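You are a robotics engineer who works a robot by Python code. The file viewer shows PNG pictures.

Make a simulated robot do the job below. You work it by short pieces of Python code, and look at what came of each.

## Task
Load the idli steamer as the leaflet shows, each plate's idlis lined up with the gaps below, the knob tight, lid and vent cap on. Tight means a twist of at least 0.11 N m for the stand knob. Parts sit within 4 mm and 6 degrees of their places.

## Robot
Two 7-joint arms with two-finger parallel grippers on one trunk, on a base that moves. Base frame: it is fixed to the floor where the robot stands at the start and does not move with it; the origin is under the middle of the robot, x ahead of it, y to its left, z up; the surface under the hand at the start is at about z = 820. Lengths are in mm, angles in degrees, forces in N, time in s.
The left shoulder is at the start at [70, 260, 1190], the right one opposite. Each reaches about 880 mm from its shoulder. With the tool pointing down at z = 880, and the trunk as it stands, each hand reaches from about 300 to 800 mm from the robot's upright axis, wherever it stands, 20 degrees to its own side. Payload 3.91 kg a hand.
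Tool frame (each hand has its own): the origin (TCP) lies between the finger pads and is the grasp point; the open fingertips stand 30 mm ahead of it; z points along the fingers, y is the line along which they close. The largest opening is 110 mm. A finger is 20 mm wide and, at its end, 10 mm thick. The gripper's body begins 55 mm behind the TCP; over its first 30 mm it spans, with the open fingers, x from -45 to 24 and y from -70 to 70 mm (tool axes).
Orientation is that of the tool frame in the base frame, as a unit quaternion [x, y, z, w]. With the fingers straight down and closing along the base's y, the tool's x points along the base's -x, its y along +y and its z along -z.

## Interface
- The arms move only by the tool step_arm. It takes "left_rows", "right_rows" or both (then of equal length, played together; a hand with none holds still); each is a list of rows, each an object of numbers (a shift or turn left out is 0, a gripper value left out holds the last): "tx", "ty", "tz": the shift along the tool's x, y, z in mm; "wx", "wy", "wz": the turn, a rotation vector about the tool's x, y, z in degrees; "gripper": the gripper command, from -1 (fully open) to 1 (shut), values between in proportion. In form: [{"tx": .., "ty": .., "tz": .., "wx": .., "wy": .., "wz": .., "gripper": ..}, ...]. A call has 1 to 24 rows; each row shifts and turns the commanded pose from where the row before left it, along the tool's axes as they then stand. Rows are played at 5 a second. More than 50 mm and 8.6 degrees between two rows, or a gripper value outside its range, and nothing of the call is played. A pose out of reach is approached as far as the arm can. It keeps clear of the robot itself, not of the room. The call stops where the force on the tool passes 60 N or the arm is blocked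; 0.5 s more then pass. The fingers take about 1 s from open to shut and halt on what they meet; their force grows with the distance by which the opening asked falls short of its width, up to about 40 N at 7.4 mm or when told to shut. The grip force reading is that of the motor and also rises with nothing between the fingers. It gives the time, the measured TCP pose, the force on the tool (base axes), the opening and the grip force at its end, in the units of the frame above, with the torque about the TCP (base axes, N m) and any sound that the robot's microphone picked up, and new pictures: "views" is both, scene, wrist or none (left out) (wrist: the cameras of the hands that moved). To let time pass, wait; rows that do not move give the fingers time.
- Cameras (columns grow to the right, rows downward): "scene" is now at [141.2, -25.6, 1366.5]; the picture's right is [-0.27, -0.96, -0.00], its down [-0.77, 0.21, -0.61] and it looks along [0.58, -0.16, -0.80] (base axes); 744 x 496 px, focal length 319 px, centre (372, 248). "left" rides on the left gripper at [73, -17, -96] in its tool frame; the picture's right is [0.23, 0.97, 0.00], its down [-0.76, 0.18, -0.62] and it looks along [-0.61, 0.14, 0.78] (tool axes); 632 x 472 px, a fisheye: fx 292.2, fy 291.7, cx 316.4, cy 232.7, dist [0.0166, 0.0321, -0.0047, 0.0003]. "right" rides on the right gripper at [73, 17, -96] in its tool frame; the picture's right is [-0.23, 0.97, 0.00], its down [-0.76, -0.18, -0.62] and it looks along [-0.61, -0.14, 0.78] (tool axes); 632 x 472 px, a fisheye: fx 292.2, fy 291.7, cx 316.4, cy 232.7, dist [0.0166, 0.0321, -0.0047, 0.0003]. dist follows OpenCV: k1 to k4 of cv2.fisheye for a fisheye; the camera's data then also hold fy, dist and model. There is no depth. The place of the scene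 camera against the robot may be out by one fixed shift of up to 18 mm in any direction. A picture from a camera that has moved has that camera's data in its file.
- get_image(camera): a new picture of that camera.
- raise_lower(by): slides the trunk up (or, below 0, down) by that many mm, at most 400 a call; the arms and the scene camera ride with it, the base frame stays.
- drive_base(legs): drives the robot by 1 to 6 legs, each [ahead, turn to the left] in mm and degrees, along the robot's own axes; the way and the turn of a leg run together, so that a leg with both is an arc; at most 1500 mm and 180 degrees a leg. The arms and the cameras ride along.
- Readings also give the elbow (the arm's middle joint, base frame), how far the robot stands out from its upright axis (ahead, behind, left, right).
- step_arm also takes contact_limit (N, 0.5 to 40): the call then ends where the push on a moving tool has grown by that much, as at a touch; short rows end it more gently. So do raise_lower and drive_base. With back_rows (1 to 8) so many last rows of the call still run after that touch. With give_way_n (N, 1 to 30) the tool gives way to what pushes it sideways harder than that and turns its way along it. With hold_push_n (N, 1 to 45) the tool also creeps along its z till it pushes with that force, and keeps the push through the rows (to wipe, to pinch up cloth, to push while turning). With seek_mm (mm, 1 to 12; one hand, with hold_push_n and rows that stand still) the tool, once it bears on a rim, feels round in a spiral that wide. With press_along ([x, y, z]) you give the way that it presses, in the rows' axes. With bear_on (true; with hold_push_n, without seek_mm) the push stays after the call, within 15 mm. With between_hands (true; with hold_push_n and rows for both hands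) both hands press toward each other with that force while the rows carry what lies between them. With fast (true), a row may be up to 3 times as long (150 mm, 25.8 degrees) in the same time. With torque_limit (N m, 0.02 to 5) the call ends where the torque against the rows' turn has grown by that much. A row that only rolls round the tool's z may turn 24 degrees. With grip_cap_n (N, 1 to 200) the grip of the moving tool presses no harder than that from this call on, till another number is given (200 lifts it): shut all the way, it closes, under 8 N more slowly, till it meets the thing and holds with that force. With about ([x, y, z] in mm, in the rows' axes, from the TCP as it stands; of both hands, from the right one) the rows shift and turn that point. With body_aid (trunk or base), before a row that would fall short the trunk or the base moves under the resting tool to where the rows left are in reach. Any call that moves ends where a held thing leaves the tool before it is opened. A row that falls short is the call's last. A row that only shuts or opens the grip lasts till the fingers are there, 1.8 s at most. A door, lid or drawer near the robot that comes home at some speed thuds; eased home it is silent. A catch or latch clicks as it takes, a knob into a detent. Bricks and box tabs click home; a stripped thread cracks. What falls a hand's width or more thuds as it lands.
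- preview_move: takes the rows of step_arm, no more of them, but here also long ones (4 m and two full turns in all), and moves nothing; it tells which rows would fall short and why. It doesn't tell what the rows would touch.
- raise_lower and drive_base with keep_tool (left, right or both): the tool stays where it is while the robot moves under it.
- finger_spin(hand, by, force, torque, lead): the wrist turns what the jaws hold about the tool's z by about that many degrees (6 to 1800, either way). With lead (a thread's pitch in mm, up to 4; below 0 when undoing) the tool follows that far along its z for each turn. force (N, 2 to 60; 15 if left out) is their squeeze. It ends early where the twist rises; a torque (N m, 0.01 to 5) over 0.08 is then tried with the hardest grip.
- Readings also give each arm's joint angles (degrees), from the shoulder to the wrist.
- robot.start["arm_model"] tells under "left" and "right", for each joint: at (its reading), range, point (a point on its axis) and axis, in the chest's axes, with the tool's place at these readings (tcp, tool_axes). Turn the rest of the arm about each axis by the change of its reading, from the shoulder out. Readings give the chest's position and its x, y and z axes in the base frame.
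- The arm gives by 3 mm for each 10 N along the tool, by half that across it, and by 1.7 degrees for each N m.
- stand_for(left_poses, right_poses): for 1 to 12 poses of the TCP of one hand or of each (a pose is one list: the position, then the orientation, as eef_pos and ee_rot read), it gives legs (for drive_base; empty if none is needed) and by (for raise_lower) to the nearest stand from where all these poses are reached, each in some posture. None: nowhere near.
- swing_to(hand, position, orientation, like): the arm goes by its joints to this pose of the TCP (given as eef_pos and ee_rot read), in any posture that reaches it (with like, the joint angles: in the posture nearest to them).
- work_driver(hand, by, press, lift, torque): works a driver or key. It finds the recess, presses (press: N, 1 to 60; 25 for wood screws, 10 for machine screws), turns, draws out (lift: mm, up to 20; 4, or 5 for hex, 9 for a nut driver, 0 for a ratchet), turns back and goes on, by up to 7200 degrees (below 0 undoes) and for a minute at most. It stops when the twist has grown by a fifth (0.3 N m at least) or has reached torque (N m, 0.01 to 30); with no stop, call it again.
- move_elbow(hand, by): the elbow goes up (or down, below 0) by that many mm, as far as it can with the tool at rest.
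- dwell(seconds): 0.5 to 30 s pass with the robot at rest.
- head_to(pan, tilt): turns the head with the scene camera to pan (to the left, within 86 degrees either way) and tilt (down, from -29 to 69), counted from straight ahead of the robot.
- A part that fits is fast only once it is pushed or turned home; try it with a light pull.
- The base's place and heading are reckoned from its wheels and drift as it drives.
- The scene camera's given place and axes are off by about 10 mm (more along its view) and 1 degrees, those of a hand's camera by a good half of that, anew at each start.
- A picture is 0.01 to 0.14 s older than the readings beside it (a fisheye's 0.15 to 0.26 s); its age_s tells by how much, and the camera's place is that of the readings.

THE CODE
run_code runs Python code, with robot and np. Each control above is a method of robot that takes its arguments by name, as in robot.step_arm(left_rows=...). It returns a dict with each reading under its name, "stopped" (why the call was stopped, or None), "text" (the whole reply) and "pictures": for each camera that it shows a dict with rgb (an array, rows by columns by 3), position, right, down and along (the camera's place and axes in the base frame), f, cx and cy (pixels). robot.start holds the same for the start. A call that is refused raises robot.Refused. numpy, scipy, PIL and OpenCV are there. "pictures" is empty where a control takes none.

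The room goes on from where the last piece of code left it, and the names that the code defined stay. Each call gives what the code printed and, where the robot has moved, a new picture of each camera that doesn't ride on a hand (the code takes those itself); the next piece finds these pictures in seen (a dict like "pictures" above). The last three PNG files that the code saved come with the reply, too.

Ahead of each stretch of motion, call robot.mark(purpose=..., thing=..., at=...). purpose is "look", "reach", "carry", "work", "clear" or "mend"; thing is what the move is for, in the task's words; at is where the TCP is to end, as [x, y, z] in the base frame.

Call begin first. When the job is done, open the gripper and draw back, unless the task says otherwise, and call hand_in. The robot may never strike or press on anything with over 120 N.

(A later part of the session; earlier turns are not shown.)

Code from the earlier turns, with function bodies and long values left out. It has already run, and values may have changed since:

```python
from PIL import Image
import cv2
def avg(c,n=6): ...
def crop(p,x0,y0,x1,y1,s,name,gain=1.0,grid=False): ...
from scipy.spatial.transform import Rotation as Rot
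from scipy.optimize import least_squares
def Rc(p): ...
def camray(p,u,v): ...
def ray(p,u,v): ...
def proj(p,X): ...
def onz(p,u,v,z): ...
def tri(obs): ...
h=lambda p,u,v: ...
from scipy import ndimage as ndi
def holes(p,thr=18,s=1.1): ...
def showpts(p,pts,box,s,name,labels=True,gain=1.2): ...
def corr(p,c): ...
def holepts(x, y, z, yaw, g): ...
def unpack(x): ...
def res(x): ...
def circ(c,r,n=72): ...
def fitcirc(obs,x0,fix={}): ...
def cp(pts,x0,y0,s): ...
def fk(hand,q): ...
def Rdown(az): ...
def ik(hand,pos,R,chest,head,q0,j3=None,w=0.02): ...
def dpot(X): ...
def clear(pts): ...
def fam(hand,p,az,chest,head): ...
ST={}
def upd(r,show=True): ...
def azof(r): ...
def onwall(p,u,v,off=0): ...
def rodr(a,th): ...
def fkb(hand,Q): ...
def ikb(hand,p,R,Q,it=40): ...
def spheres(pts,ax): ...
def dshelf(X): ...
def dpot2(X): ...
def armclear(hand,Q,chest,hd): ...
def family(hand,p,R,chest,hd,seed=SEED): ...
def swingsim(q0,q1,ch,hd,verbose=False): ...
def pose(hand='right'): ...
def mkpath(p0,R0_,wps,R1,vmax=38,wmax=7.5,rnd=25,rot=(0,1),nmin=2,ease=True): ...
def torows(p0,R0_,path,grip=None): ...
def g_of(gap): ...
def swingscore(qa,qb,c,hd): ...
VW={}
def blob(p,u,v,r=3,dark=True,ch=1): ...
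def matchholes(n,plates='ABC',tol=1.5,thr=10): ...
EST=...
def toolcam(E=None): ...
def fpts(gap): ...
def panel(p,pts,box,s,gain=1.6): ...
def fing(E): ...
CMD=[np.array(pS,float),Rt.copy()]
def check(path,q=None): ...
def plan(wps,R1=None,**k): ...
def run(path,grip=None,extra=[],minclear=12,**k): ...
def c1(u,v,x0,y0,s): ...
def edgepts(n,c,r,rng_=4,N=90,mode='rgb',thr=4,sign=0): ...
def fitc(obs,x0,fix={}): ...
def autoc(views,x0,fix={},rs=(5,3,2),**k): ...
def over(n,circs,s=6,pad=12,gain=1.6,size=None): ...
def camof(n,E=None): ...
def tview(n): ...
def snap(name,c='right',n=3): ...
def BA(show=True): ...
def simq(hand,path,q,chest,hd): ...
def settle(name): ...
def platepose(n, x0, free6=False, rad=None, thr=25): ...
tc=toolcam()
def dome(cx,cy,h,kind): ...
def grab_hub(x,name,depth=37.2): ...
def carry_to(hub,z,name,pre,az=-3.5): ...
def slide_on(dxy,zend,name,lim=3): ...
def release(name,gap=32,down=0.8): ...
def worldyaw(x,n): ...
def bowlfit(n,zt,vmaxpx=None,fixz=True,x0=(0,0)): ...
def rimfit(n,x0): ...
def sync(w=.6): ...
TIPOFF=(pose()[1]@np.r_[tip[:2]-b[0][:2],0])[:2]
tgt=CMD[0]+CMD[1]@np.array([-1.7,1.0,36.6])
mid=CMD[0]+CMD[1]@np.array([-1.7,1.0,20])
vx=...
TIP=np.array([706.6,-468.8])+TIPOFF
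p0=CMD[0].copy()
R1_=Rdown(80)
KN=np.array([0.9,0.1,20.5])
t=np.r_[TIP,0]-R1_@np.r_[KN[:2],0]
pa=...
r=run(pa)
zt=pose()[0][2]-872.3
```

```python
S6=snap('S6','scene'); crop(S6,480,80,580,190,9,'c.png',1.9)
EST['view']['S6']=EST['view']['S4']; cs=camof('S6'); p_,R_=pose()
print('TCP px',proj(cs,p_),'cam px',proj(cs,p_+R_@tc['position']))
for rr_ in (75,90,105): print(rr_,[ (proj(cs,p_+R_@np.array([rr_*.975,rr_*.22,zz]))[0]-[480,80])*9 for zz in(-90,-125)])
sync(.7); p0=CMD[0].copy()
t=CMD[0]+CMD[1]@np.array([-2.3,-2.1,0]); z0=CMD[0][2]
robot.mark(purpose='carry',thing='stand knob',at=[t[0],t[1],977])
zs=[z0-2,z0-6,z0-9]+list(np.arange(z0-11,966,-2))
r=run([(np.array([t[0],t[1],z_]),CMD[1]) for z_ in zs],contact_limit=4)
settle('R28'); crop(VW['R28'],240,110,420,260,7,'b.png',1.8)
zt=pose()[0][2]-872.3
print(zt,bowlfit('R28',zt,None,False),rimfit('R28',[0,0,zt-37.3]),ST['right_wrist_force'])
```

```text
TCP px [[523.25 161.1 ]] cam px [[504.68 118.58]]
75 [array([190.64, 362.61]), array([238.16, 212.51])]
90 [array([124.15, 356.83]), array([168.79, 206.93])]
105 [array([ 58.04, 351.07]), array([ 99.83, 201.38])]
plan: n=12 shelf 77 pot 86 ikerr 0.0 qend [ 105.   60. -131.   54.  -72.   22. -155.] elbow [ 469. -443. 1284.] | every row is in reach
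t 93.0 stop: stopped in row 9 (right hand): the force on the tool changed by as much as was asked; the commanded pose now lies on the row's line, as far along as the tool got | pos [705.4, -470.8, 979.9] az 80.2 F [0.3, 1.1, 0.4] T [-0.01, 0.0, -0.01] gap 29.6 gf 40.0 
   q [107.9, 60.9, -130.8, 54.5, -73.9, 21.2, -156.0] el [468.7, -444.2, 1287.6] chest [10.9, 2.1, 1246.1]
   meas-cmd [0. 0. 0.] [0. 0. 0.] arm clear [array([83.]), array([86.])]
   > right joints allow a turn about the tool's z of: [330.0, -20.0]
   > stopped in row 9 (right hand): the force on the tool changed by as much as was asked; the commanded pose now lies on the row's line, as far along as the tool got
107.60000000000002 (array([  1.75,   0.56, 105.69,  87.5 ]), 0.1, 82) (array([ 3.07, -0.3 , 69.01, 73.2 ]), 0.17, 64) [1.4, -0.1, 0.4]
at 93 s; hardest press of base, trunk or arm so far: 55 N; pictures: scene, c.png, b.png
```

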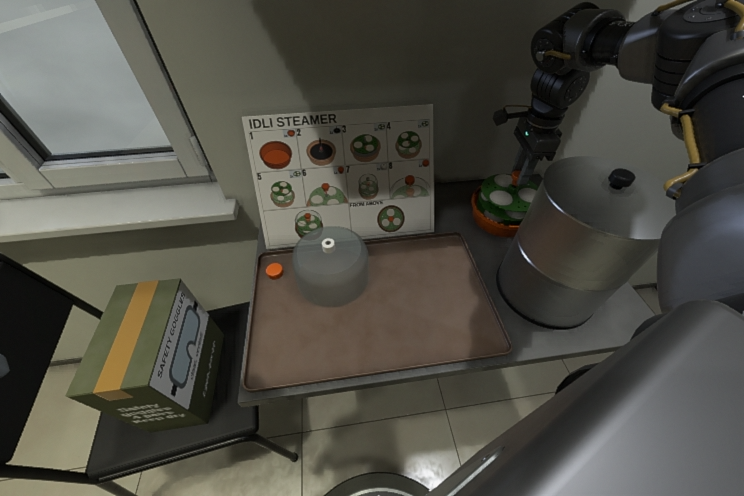

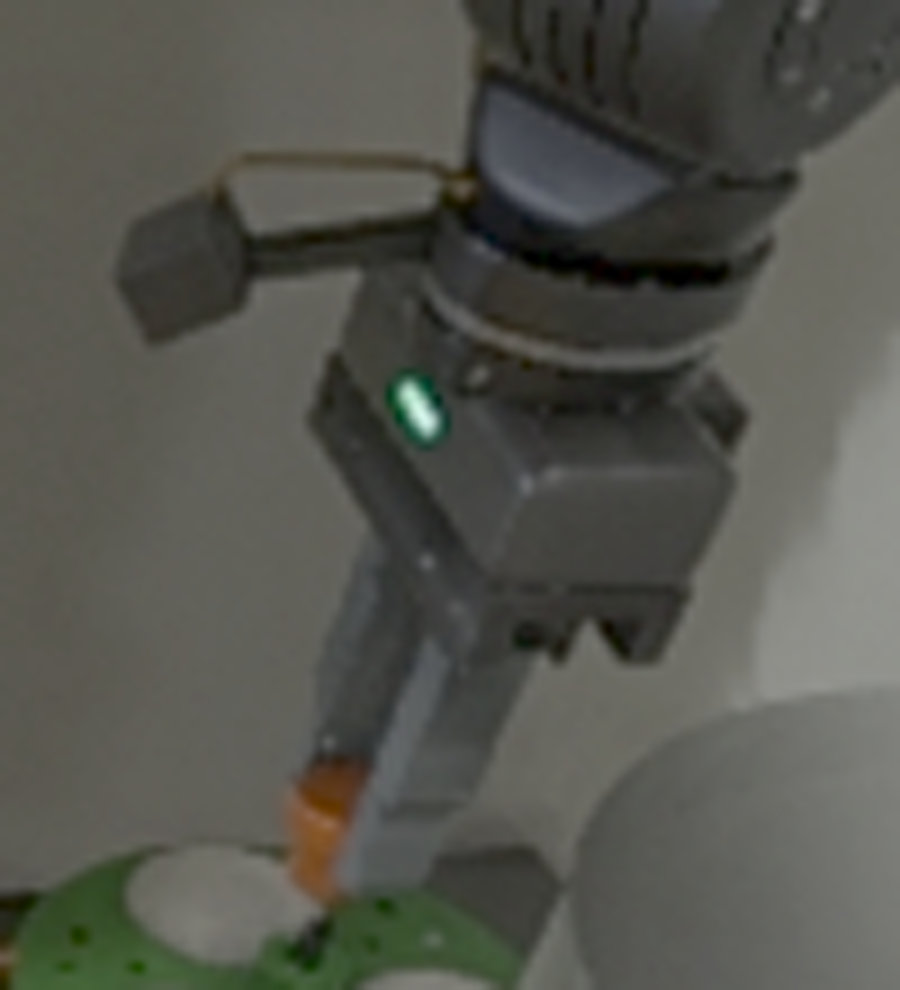

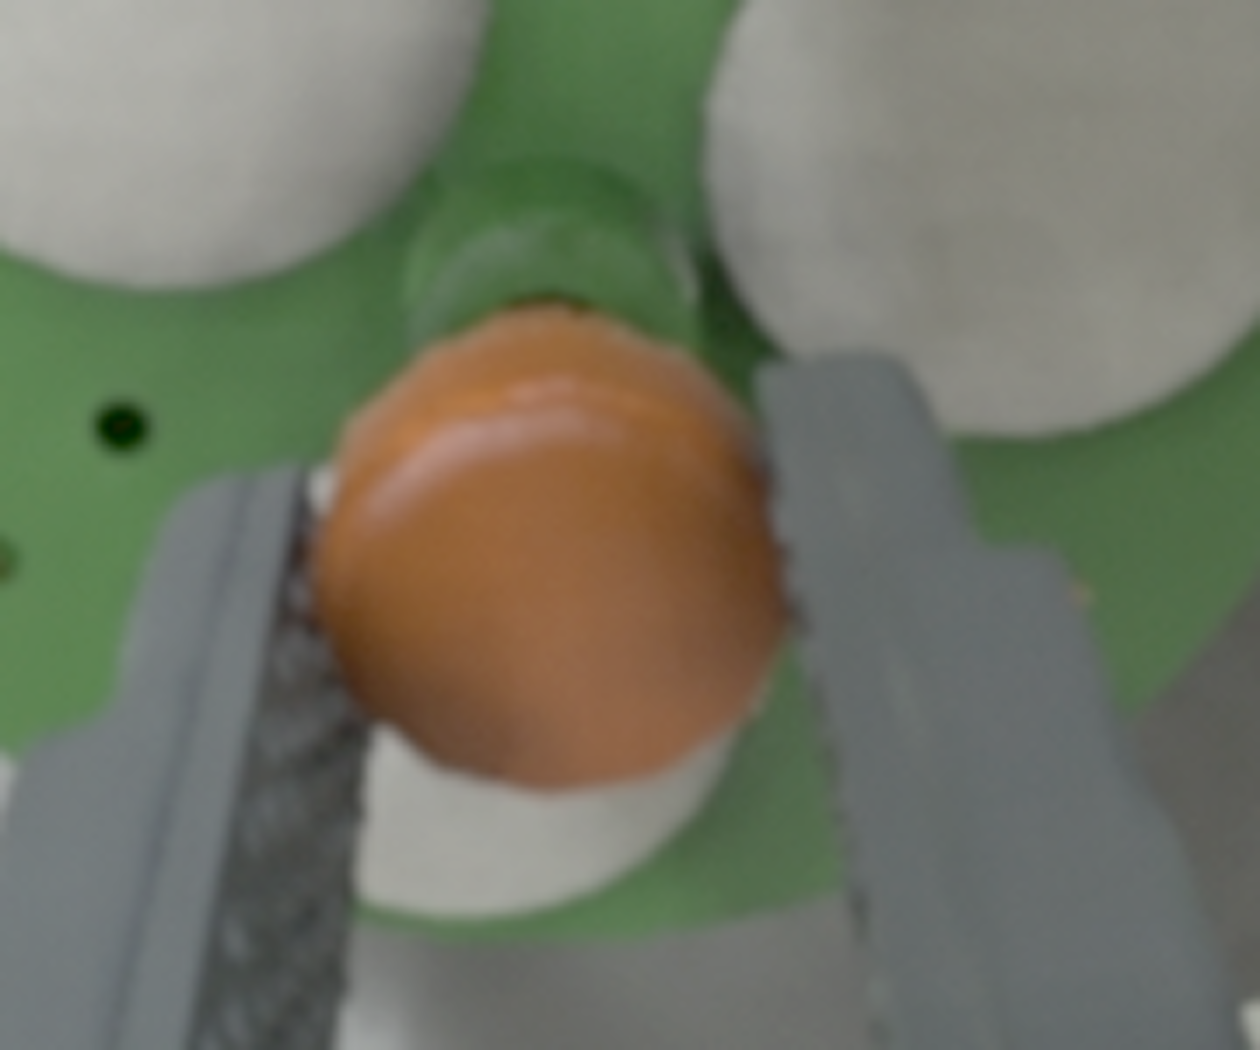

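```python
def extra_text(r):
    for l in r['text'].split('\n'):
        if not any(l.startswith(s) for s in('clock','left_','right_','trunk','robot x','stands','chest','head','left joints','hardest','stops so')): print('   >',l)
def state(n):
    settle(n); zt=pose()[0][2]-872.3; b=bowlfit(n,zt,None,False); pl_=rimfit(n,[b[0][0],b[0][1],b[0][2]-37.2])
    # yaw of the top plate from the white idlis
    a=np.arange(0,360,1.); Pp=np.c_[pl_[0][0]+46*np.cos(np.radians(a)),pl_[0][1]+46*np.sin(np.radians(a)),np.full(360,pl_[0][2]-3)]
    uv=proj(tc,Pp).round().astype(int); px=VW[n]['rgb'][uv[:,1],uv[:,0]].astype(float); gr=(px[:,1]>1.2*px[:,0])&(px[:,1]>1.2*px[:,2])
    ok=np.cos(np.radians(a))>-0.35; sc=[(((np.cos(np.radians(3*(a-y)))>.33)==gr)&ok).sum() for y in range(120)]
    y=np.degrees(np.angle((np.exp(1j*np.radians(3*np.arange(120)))*(np.array(sc)>=max(sc)-4)).sum()))/3
    print(n,'bowl',b,'plate',pl_,'gap dir world %.1f'%((azof(ST)-y+120)%120-120),'F',ST['right_wrist_force'],'T',ST['right_ft_torque'],'bowl world',pose()[0]+pose()[1]@b[0][:3])
    return b[0],pl_[0]
rows=[{'wz':13}]*24
print(robot.preview_move(right_rows=rows)['text'])
robot.mark(purpose='work',thing='stand knob',at=[705.4,-470,975])
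r=upd(robot.step_arm(right_rows=rows,hold_push_n=6,torque_limit=0.13,about=[1.6,-0.1,0])); extra_text(r); CMD[:]=pose()
state('R29'); crop(VW['R29'],0,0,632,472,2,'a.png',1.4)
```

```text
every row is in reach
t 98.8 stop: None | pos [704.5, -469.5, 972.1] az 127.9 F [-1.6, 0.1, 4.7] T [0.04, 0.04, -0.04] gap 29.6 gf 39.9 
   q [93.8, 62.2, -101.5, 46.3, -85.1, 6.8, 146.8] el [468.8, -446.3, 1255.2] chest [10.1, 2.5, 1246.5]
   > right joints allow a turn about the tool's z of: [20.0, -330.0]
R29 bowl (array([ 0.15,  1.61, 98.53, 87.5 ]), 0.08, 82) plate (array([ 2.39,  0.04, 61.58, 73.2 ]), 0.11, 76) gap dir world -64.6 F [-1.6, 0.1, 5.0] T [0.0, 0.03, -0.01] bowl world [ 706.11 -468.48  873.58]
at 99 s; hardest press of base, trunk or arm so far: 55 N; pictures: scene, a.png
```

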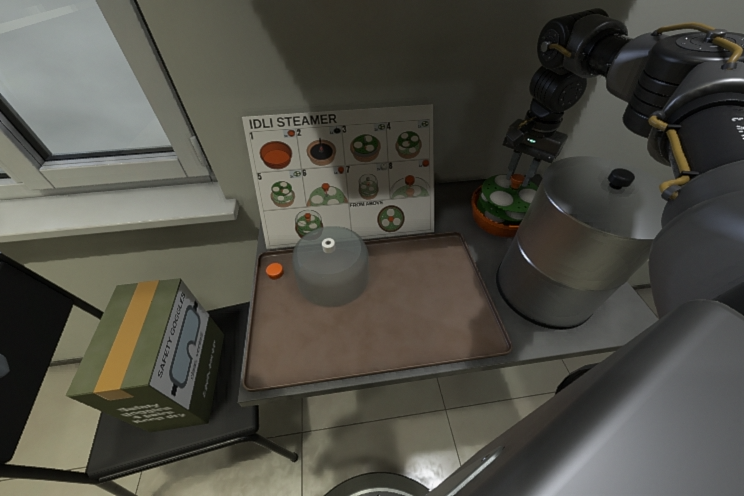

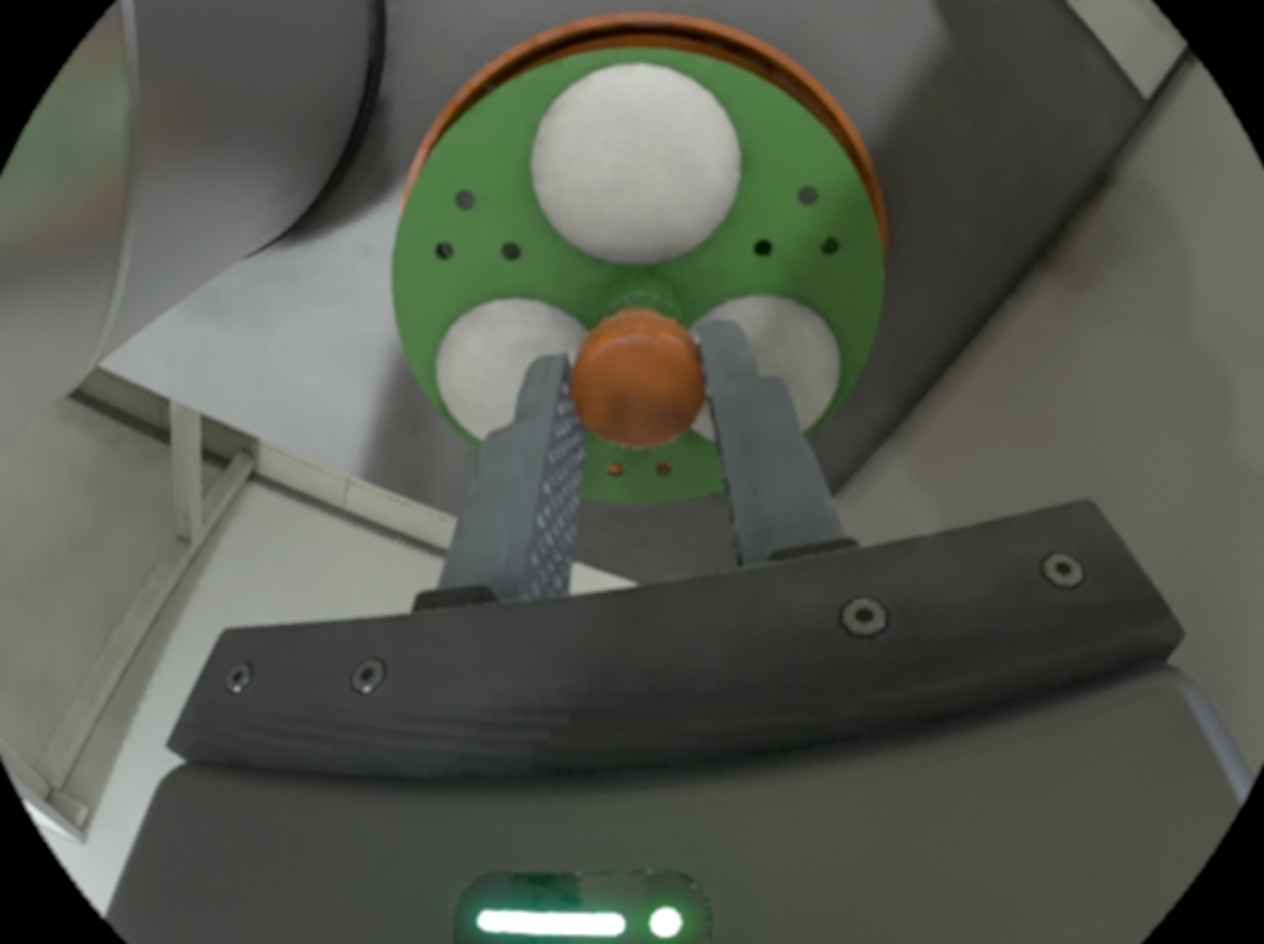

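```python
robot.mark(purpose='work',thing='stand knob',at=[704.5,-469,972])
rows=[{'gripper':g_of(42),'tz':-1.5},{'tx':1.6}]+[{'wz':-22.5}]*8+[{'gripper':1}]
print(robot.preview_move(right_rows=rows)['text'])
r=upd(robot.step_arm(right_rows=rows)); extra_text(r); CMD[:]=pose()
snap('R30'); crop(VW['R30'],240,110,420,260,7,'b.png',1.8)
b=bowlfit('R30',99,None,False); print(b,rimfit('R30',[b[0][0],b[0][1],b[0][2]-37.2]))
```

```text
every row is in reach
t 102.2 stop: None | pos [704.2, -469.6, 969.2] az -51.8 F [-1.4, 0.5, -0.6] T [-0.02, 0.01, 0.02] gap 30.0 gf 40.1 
   q [109.3, 60.4, -135.4, 56.3, -70.7, 23.2, -21.5] el [466.2, -446.3, 1289.9] chest [11.7, 1.6, 1242.7]
   > right joints allow a turn about the tool's z of: [200.0, -150.0]
(array([ 1.28, -2.07, 97.46, 87.5 ]), 0.07, 83) (array([-1.13, -0.35, 59.85, 73.2 ]), 0.12, 68)
at 102 s; hardest press of base, trunk or arm so far: 55 N; pictures: scene, b.png
```

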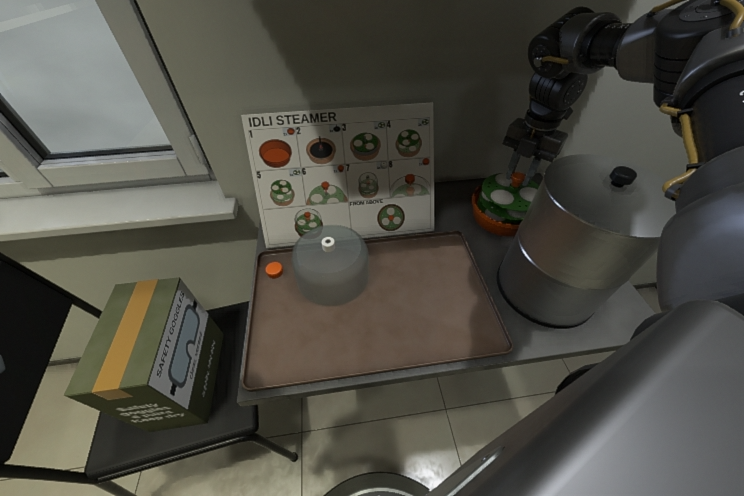

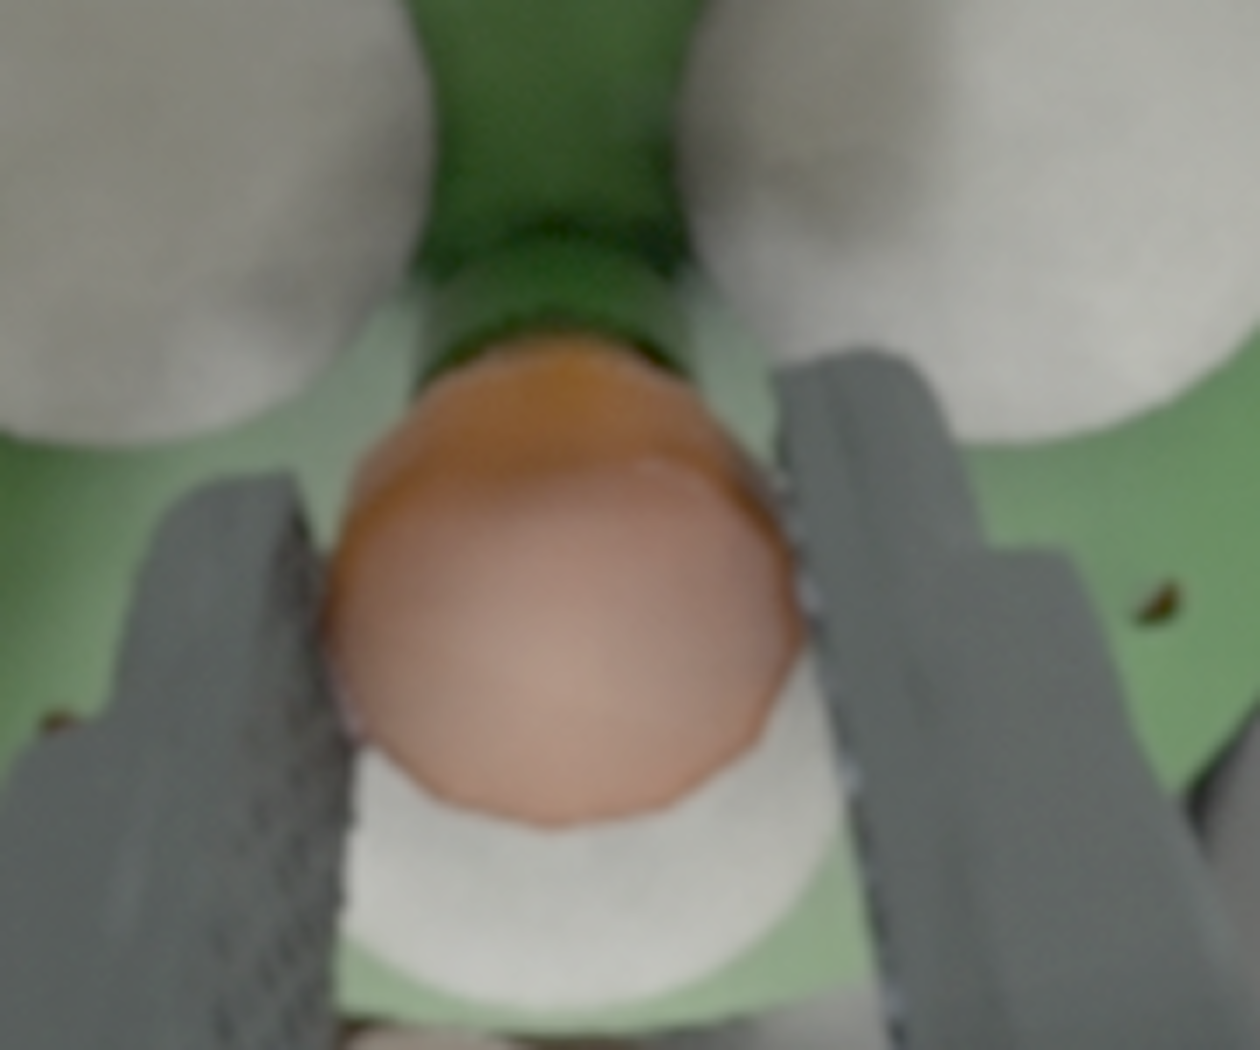

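```python
rows=[{'wz':9}]*20
robot.mark(purpose='work',thing='stand knob',at=[704.5,-469,969])
r=upd(robot.step_arm(right_rows=rows,hold_push_n=6,torque_limit=0.14,about=[-0.8,0.1,0])); extra_text(r); CMD[:]=pose()
state('R31'); crop(VW['R31'],0,0,632,472,2,'a.png',1.4)
```

```text
t 106.6 stop: None | pos [702.1, -466.8, 969.9] az 128.3 F [0.9, -1.6, 6.2] T [0.01, 0.05, 0.04] gap 29.8 gf 39.8 
   q [94.6, 62.6, -102.4, 48.1, -85.1, 6.9, 147.9] el [469.0, -448.4, 1254.1] chest [10.2, 3.2, 1242.2]
   > right joints allow a turn about the tool's z of: [20.0, -330.0]
R31 bowl (array([-2.61,  1.99, 96.39, 87.5 ]), 0.07, 83) plate (array([ 0.41,  0.5 , 59.05, 73.2 ]), 0.06, 31) gap dir world -64.2 F [-0.3, -1.1, 6.6] T [-0.05, 0.08, 0.0] bowl world [ 705.63 -468.11  873.53]
at 107 s; hardest press of base, trunk or arm so far: 55 N; pictures: scene, a.png
```

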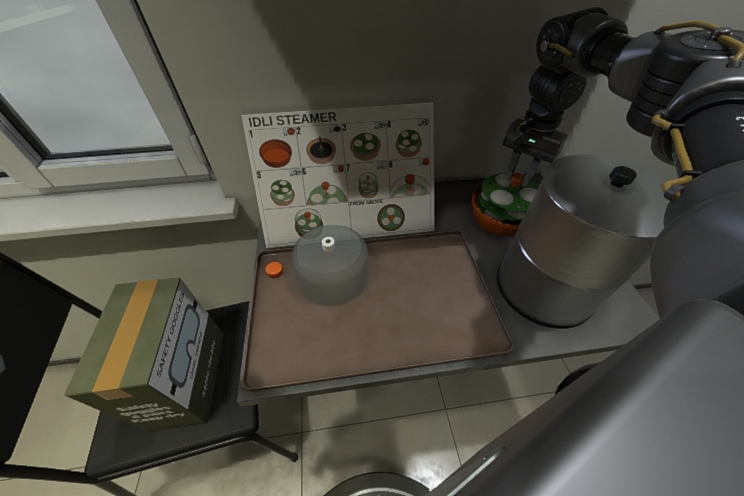

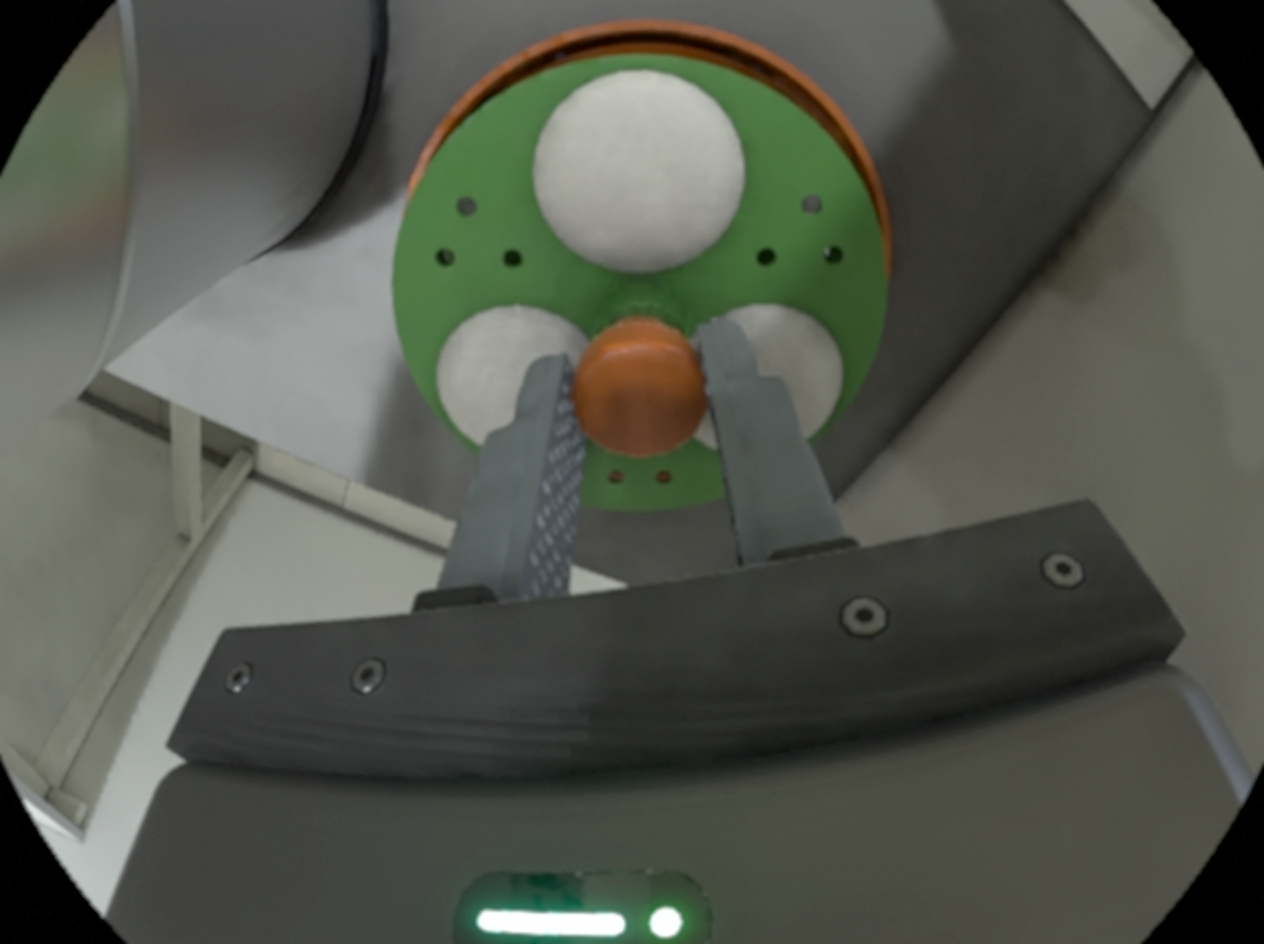

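```python
def knobfit(n,x0=(0,0,19)):
    # far (upper) silhouette of the top face, as a 12-gon with flats on the pads
    p=VW[n]; im=ndi.gaussian_filter(p['rgb'].astype(float),(.6,.6,0)); o=im[...,0]-im[...,1]
    x=np.array(x0,float)
    for it in range(3):
        pts=[]
        for a in np.arange(115,246,3.):
            rr_=15.45/np.cos(np.radians((a+15)%30-15)); s=np.arange(-3,3,.1)
            P3=np.c_[x[0]+(rr_+s)*np.cos(np.radians(a)),x[1]+(rr_+s)*np.sin(np.radians(a)),np.full(len(s),x[2])]; uv=proj(tc,P3)
            v=ndi.map_coordinates(o,[uv[:,1],uv[:,0]],order=1); gq=ndi.gaussian_filter1d(-np.gradient(v),3); j=gq.argmax(); pts.append(uv[j])
        def f(y):
            X=np.array([onz(tc,*q,y[2]) for q in pts])-y; a=np.degrees(np.arctan2(X[:,1],X[:,0]))
            return np.r_[np.hypot(X[:,0],X[:,1])*np.cos(np.radians((a+15)%30-15))-15.45,(y[1]-0.1)*3]
        s_=least_squares(f,x,loss='cauchy',f_scale=.3); x=s_.x
    return x,np.median(abs(s_.fun)).round(2)
for n in('R26','R27','R28','R29','R30','R31'): print(n,knobfit(n))
for n,y in(('R28',24.5),('R29',72.5),('R30',12.8),('R31',72.5)):
    try: print(n,platepose(n,[1,0,{'R28':69,'R29':61.6,'R30':59.9,'R31':59}[n],y]))
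    except Exception as e: print(n,e)
S7=snap('S7','scene',8)
Image.fromarray(np.hstack([cv2.resize((255*(p['rgb'][160:215,495:545]/255.)**(1/1.7)).astype(np.uint8),None,fx=14,fy=14,interpolation=cv2.INTER_CUBIC) for p in(S6,S7)])).save('c.png')
crop(VW['R31'],240,110,420,260,7,'b.png',1.8)
```

```text
R26 (array([ 2.53,  0.06, 17.26]), np.float64(0.09))
R27 (array([-1.71, -0.45, 23.43]), np.float64(0.09))
R28 (array([-1.35, -0.31, 23.07]), np.float64(0.1))
R29 (array([-2.26, -0.89, 23.84]), np.float64(0.09))
R30 (array([-1.89, -0.38, 19.55]), np.float64(0.01))
R31 (array([-2.42, -0.56, 20.16]), np.float64(0.09))
R28 (array([ 3.09, -0.08, 68.09, 24.61,  0.  ,  0.  ]), 0.21, [0, 1, 2, 6, 7])
R29 (array([ 2.46,  0.16, 60.99, 72.28,  0.  ,  0.  ]), 0.23, [0, 1, 2, 4, 6, 7, 8])
R30 (array([-0.73, -0.41, 58.6 , 12.7 ,  0.  ,  0.  ]), 0.28, [0, 1, 2, 4, 8])
R31 (array([ 0.71,  0.31, 58.96, 72.67,  0.  ,  0.  ]), 0.25, [0, 1, 2, 4, 5, 6, 7, 8])
at 107 s; hardest press of base, trunk or arm so far: 55 N; pictures: c.png, b.png
```

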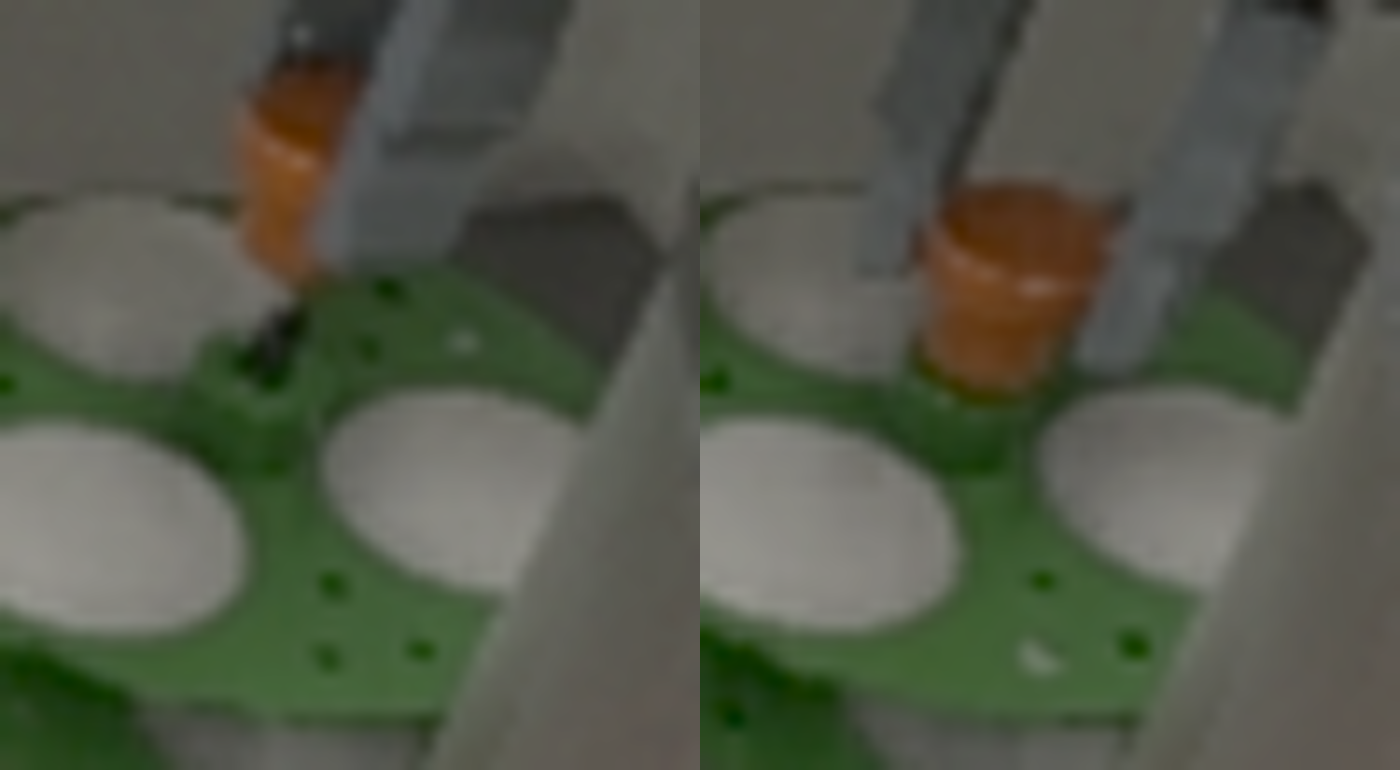

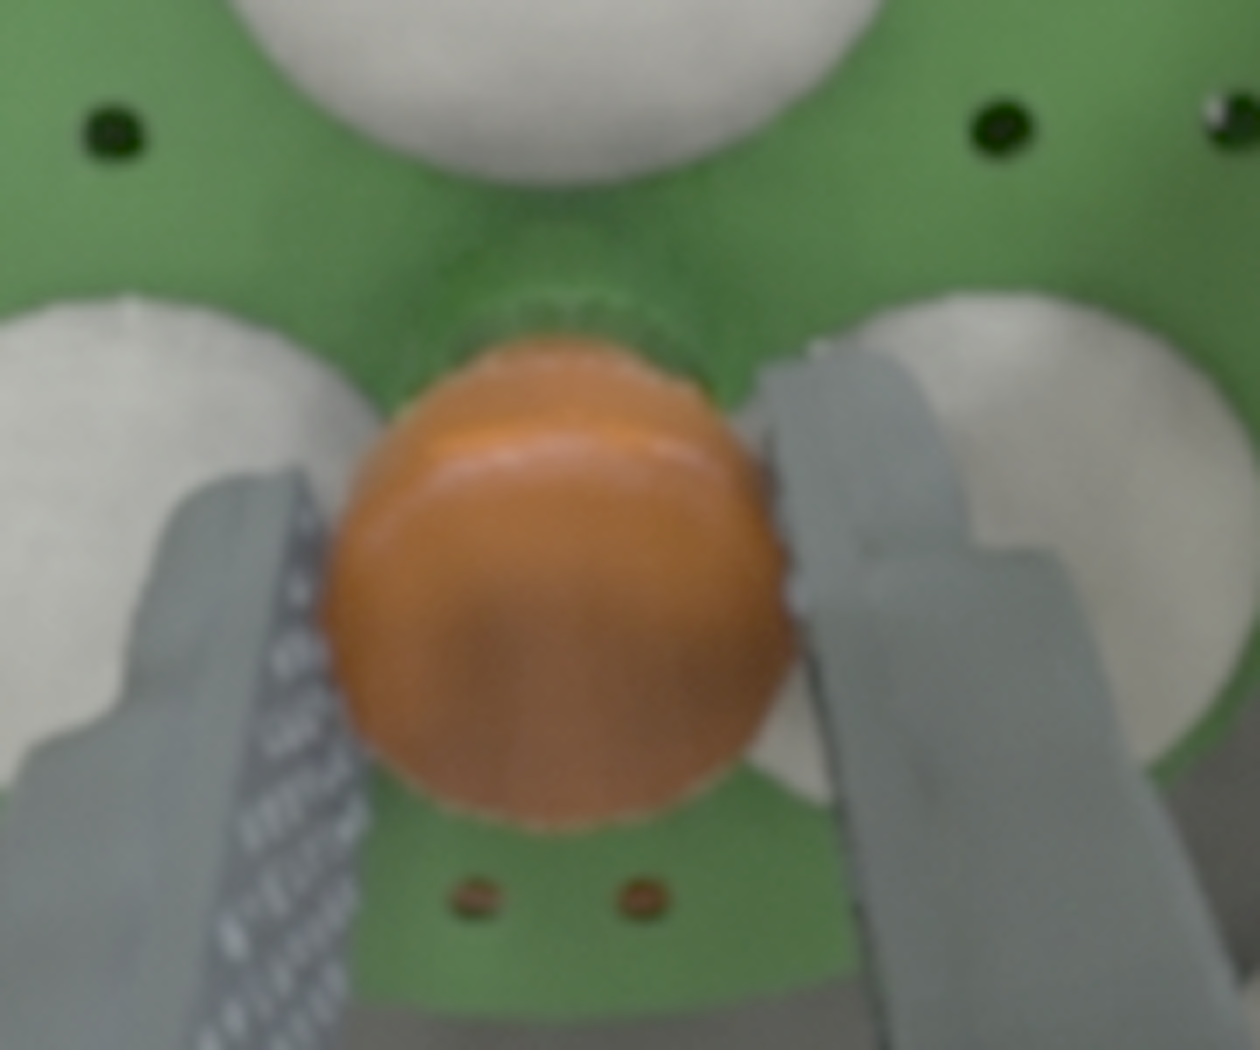

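```python
robot.mark(purpose='work',thing='stand knob',at=[704.8,-467.8,973])
r=upd(robot.step_arm(right_rows=[{'tz':-2},{'tz':-2.2},{'tx':-2.5,'ty':1.5},{},{},{}])); extra_text(r); CMD[:]=pose()
snap('R32'); b=bowlfit('R32',99,None,False); print(b,platepose('R32',[0.7,0.3,60,72.5]),knobfit('R32'))
crop(VW['R32'],160,0,480,300,4,'b.png',1.6)
```

```text
t 109.0 stop: None | pos [705.2, -468.7, 969.1] az 128.3 F [-0.6, 0.2, -2.0] T [-0.01, 0.02, 0.0] gap 29.8 gf 40.6 
   q [98.0, 62.0, -109.9, 49.0, -82.6, 11.0, 149.3] el [469.7, -446.1, 1261.3] chest [11.5, 0.7, 1241.3]
   > right joints allow a turn about the tool's z of: [20.0, -330.0]
(array([-0.03,  0.12, 96.53, 87.5 ]), 0.04, 79) (array([ 0.69,  0.35, 58.78, 72.96,  0.  ,  0.  ]), 0.2, [0, 1, 2, 5, 6, 7, 8]) (array([-2.84, -0.64, 20.71]), np.float64(0.09))
at 109 s; hardest press of base, trunk or arm so far: 55 N; pictures: scene, b.png
```

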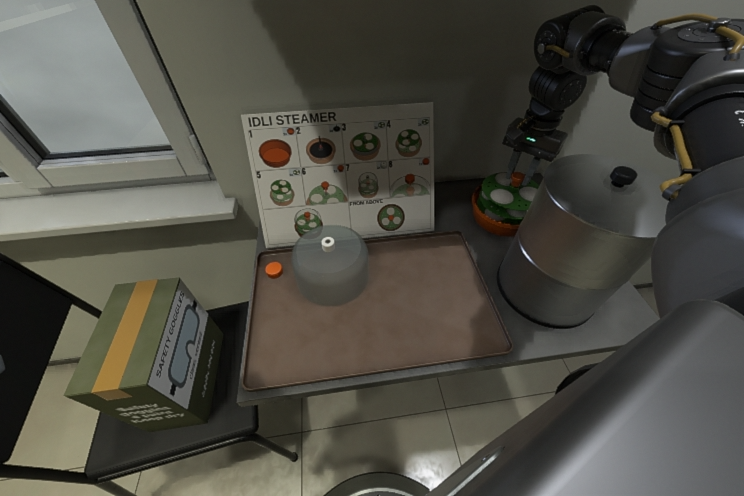

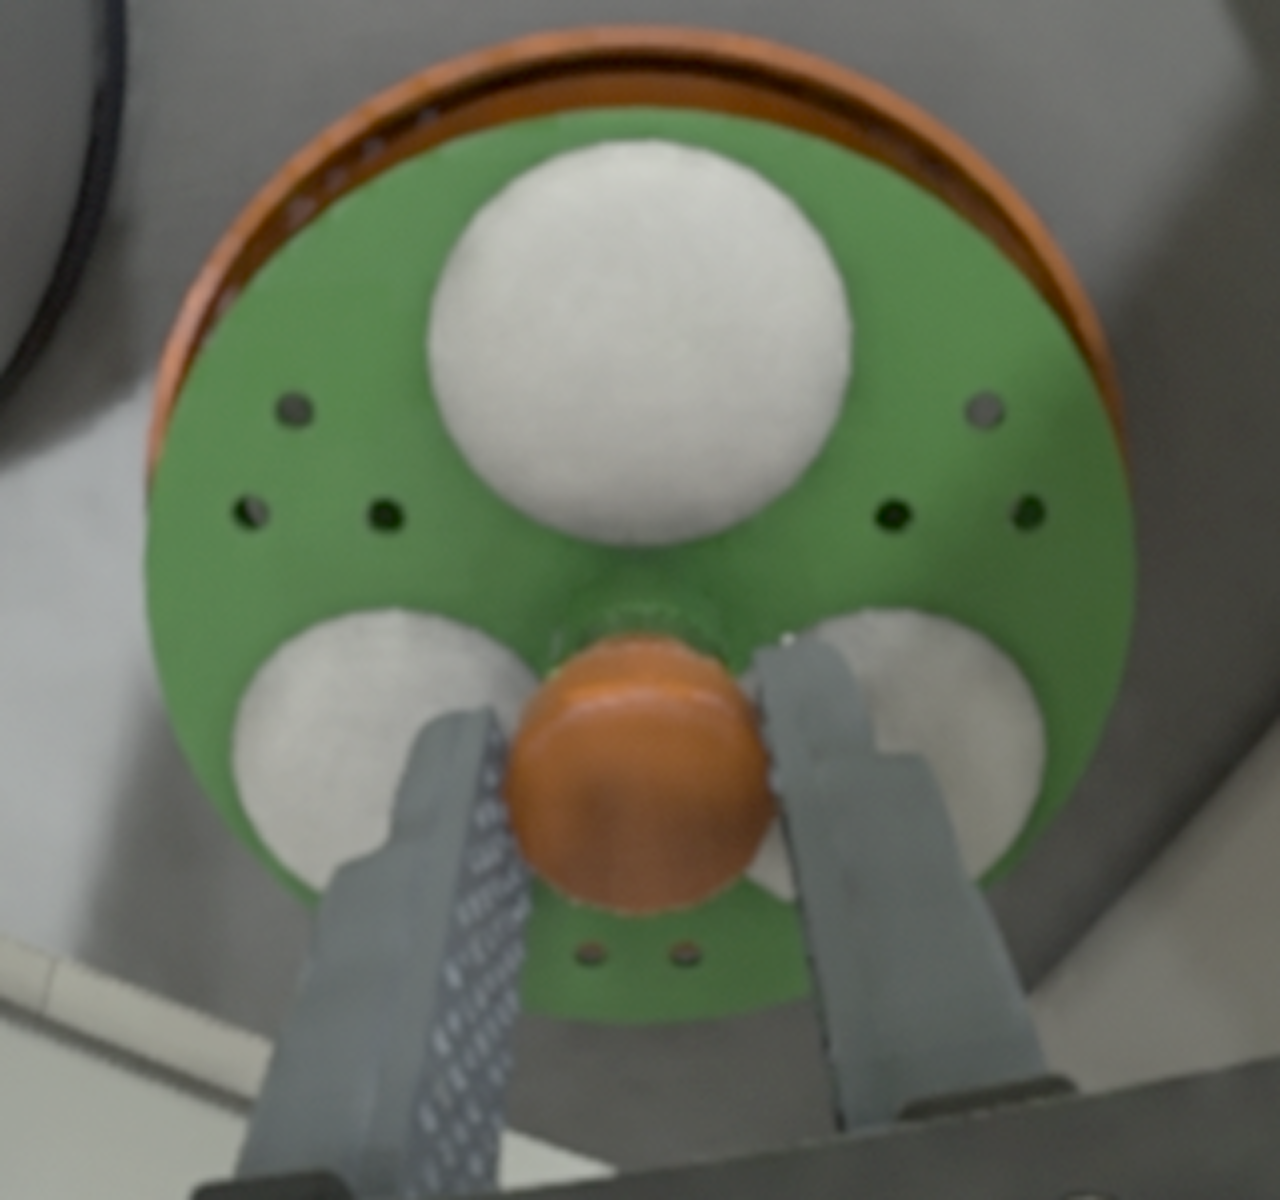

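```python
robot.mark(purpose='work',thing='stand knob',at=[705.2,-468.7,969])
r=upd(robot.step_arm(right_rows=[{'gripper':g_of(42),'tz':0.6},{}]+[{'wz':-22.5}]*12+[{'gripper':1}])); extra_text(r); CMD[:]=pose()
snap('R33'); b=bowlfit('R33',97,None,False); pp=rimfit('R33',[b[0][0],b[0][1],b[0][2]-37.2]); print(b,pp,knobfit('R33'))
if not r['stopped'] and 28<r['right_finger_gap']<33:
    r=upd(robot.step_arm(right_rows=[{'wz':11}]*24,hold_push_n=6,torque_limit=0.14,about=[float(np.clip(pp[0][0],-1.5,1.5)),0,0])); extra_text(r); CMD[:]=pose()
    state('R34'); crop(VW['R34'],0,0,632,472,2,'a.png',1.4)
```

```text
t 113.8 stop: None | pos [706.9, -469.8, 971.6] az 38.3 F [-0.8, -0.9, -0.5] T [-0.02, -0.02, 0.0] gap 29.8 gf 40.1 
   q [109.2, 59.9, -135.3, 55.2, -71.2, 23.9, -112.3] el [470.0, -442.5, 1287.9] chest [10.5, 2.5, 1240.9]
   > right joints allow a turn about the tool's z of: [290.0, -60.0]
(array([-0.12, -0.02, 98.41, 87.5 ]), 0.08, 81) (array([ 0.02, -0.76, 61.4 , 73.2 ]), 0.09, 72) (array([-1.96, -0.54, 22.13]), np.float64(0.11))
t 119.1 stop: None | pos [706.0, -467.8, 971.2] az 134.2 F [0.0, -1.7, 6.5] T [-0.01, 0.06, 0.0] gap 29.8 gf 40.4 
   q [95.3, 61.8, -103.6, 46.6, -85.1, 7.8, 141.1] el [471.9, -445.2, 1251.5] chest [9.9, 2.6, 1239.9]
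   > right joints allow a turn about the tool's z of: [30.0, -330.0]
R34 bowl (array([-0.4 , -0.04, 97.57, 87.5 ]), 0.05, 83) plate (array([ 0.64,  0.38, 60.54, 73.2 ]), 0.07, 74) gap dir world -64.3 F [0.1, -1.8, 6.9] T [-0.05, 0.02, 0.04] bowl world [ 706.35 -468.27  873.64]
at 120 s; hardest press of base, trunk or arm so far: 55 N; pictures: scene, a.png
```

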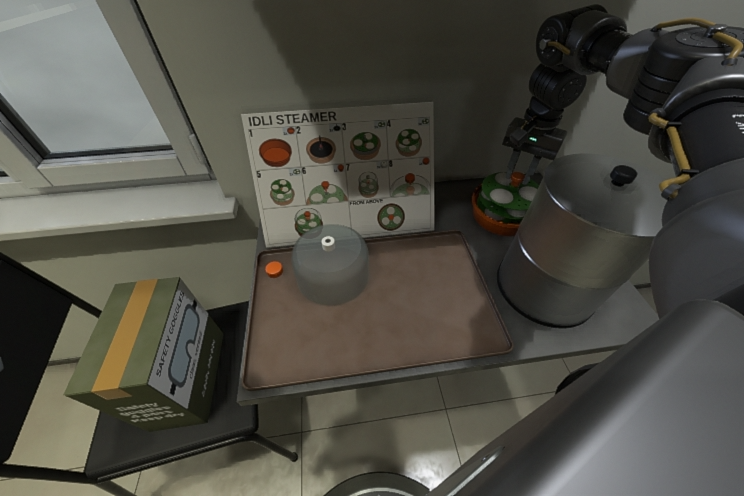

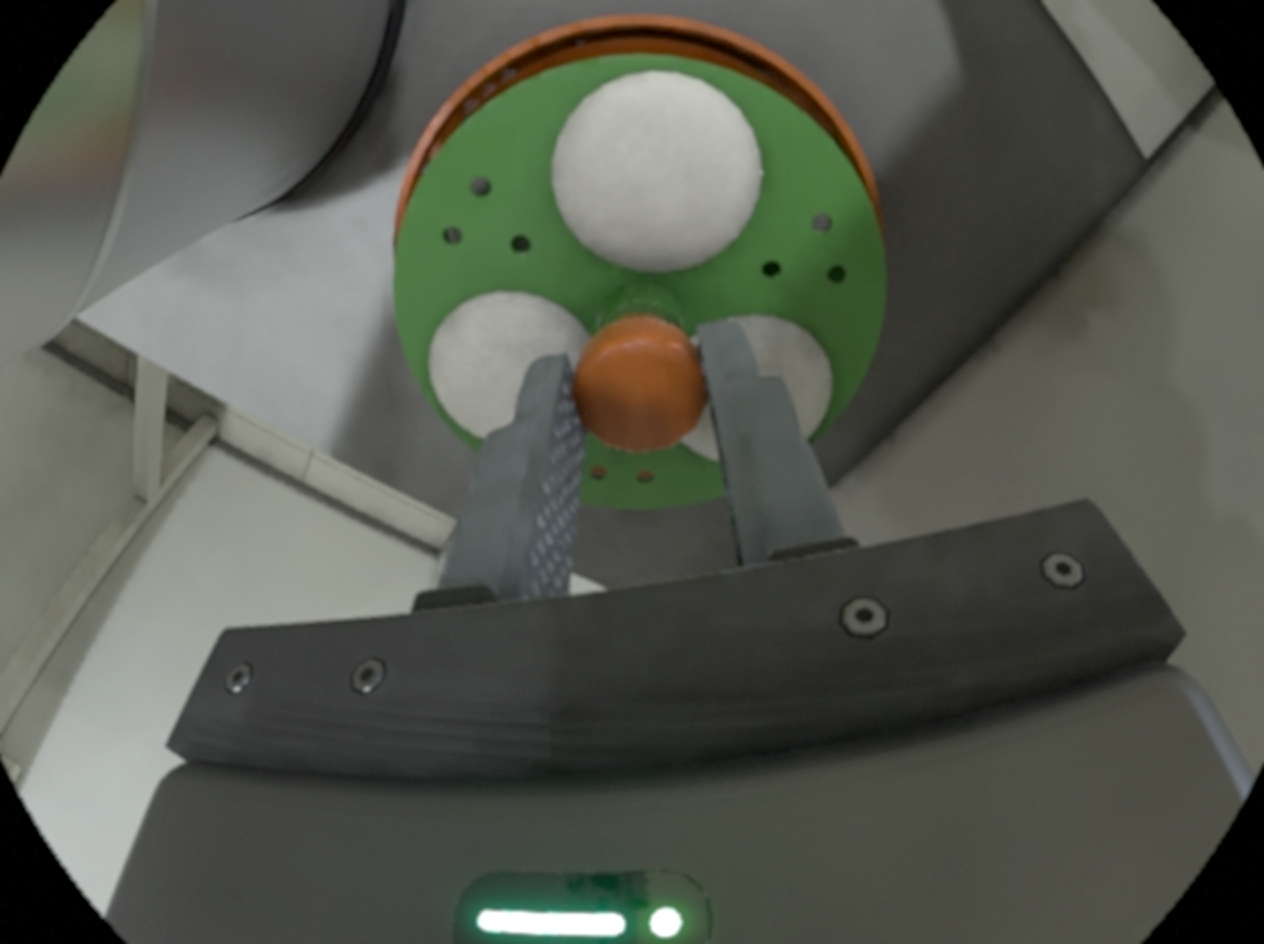

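```python
def stroke(n1,n2,back=300,step=13,nrows=24,tl=0.14,push=6):
    robot.mark(purpose='work',thing='stand knob',at=[706,-468.5,970])
    k=int(np.ceil(back/23.5))
    r=upd(robot.step_arm(right_rows=[{'gripper':g_of(42),'tz':-2.2},{}]+[{'wz':-back/k}]*k+[{'gripper':1}])); extra_text(r); CMD[:]=pose()
    snap(n1); b=bowlfit(n1,97,None,False); pp=rimfit(n1,[b[0][0],b[0][1],b[0][2]-37.2]); print(b,pp,knobfit(n1))
    if not r['stopped'] and 28<r['right_finger_gap']<33:
        r=upd(robot.step_arm(right_rows=[{'wz':step}]*nrows,hold_push_n=push,torque_limit=tl,about=[float(np.clip(pp[0][0],-1.5,1.5)),0,0])); extra_text(r); CMD[:]=pose()
        state(n2); crop(VW[n2],0,0,632,472,2,'a.png',1.4)
    return r
r=stroke('R35','R36',300,12.5,24)
```

```text
t 123.6 stop: None | pos [705.1, -467.5, 968.9] az 74.4 F [0.0, 0.0, 0.4] T [0.02, 0.07, 0.03] gap 30.0 gf 39.8 
   q [109.0, 60.1, -135.3, 55.9, -70.6, 23.4, -147.8] el [469.5, -442.5, 1290.5] chest [11.5, 2.8, 1242.0]
   > right joints allow a turn about the tool's z of: [330.0, -30.0]
(array([-0.32, -0.26, 96.47, 87.5 ]), 0.07, 79) (array([ 0.66, -0.85, 59.67, 73.2 ]), 0.16, 73) (array([-0.99, -0.03, 20.13]), np.float64(0.09))
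t 128.9 stop: None | pos [706.1, -467.6, 968.6] az 134.2 F [-1.3, 0.7, 5.8] T [-0.03, 0.09, 0.02] gap 30.0 gf 40.3 
   q [93.9, 61.8, -101.7, 45.9, -85.1, 7.2, 140.5] el [473.1, -445.6, 1248.1] chest [10.9, 3.0, 1242.3]
   > right joints allow a turn about the tool's z of: [30.0, -330.0]
R36 bowl (array([-0.98, -1.49, 95.57, 87.5 ]), 0.07, 82) plate (array([ 0.71,  0.08, 58.68, 73.2 ]), 0.07, 73) gap dir world -63.8 F [-1.7, 2.4, 5.5] T [-0.07, 0.04, 0.0] bowl world [ 706.14 -469.07  873.02]
at 129 s; hardest press of base, trunk or arm so far: 55 N; pictures: scene, a.png
```

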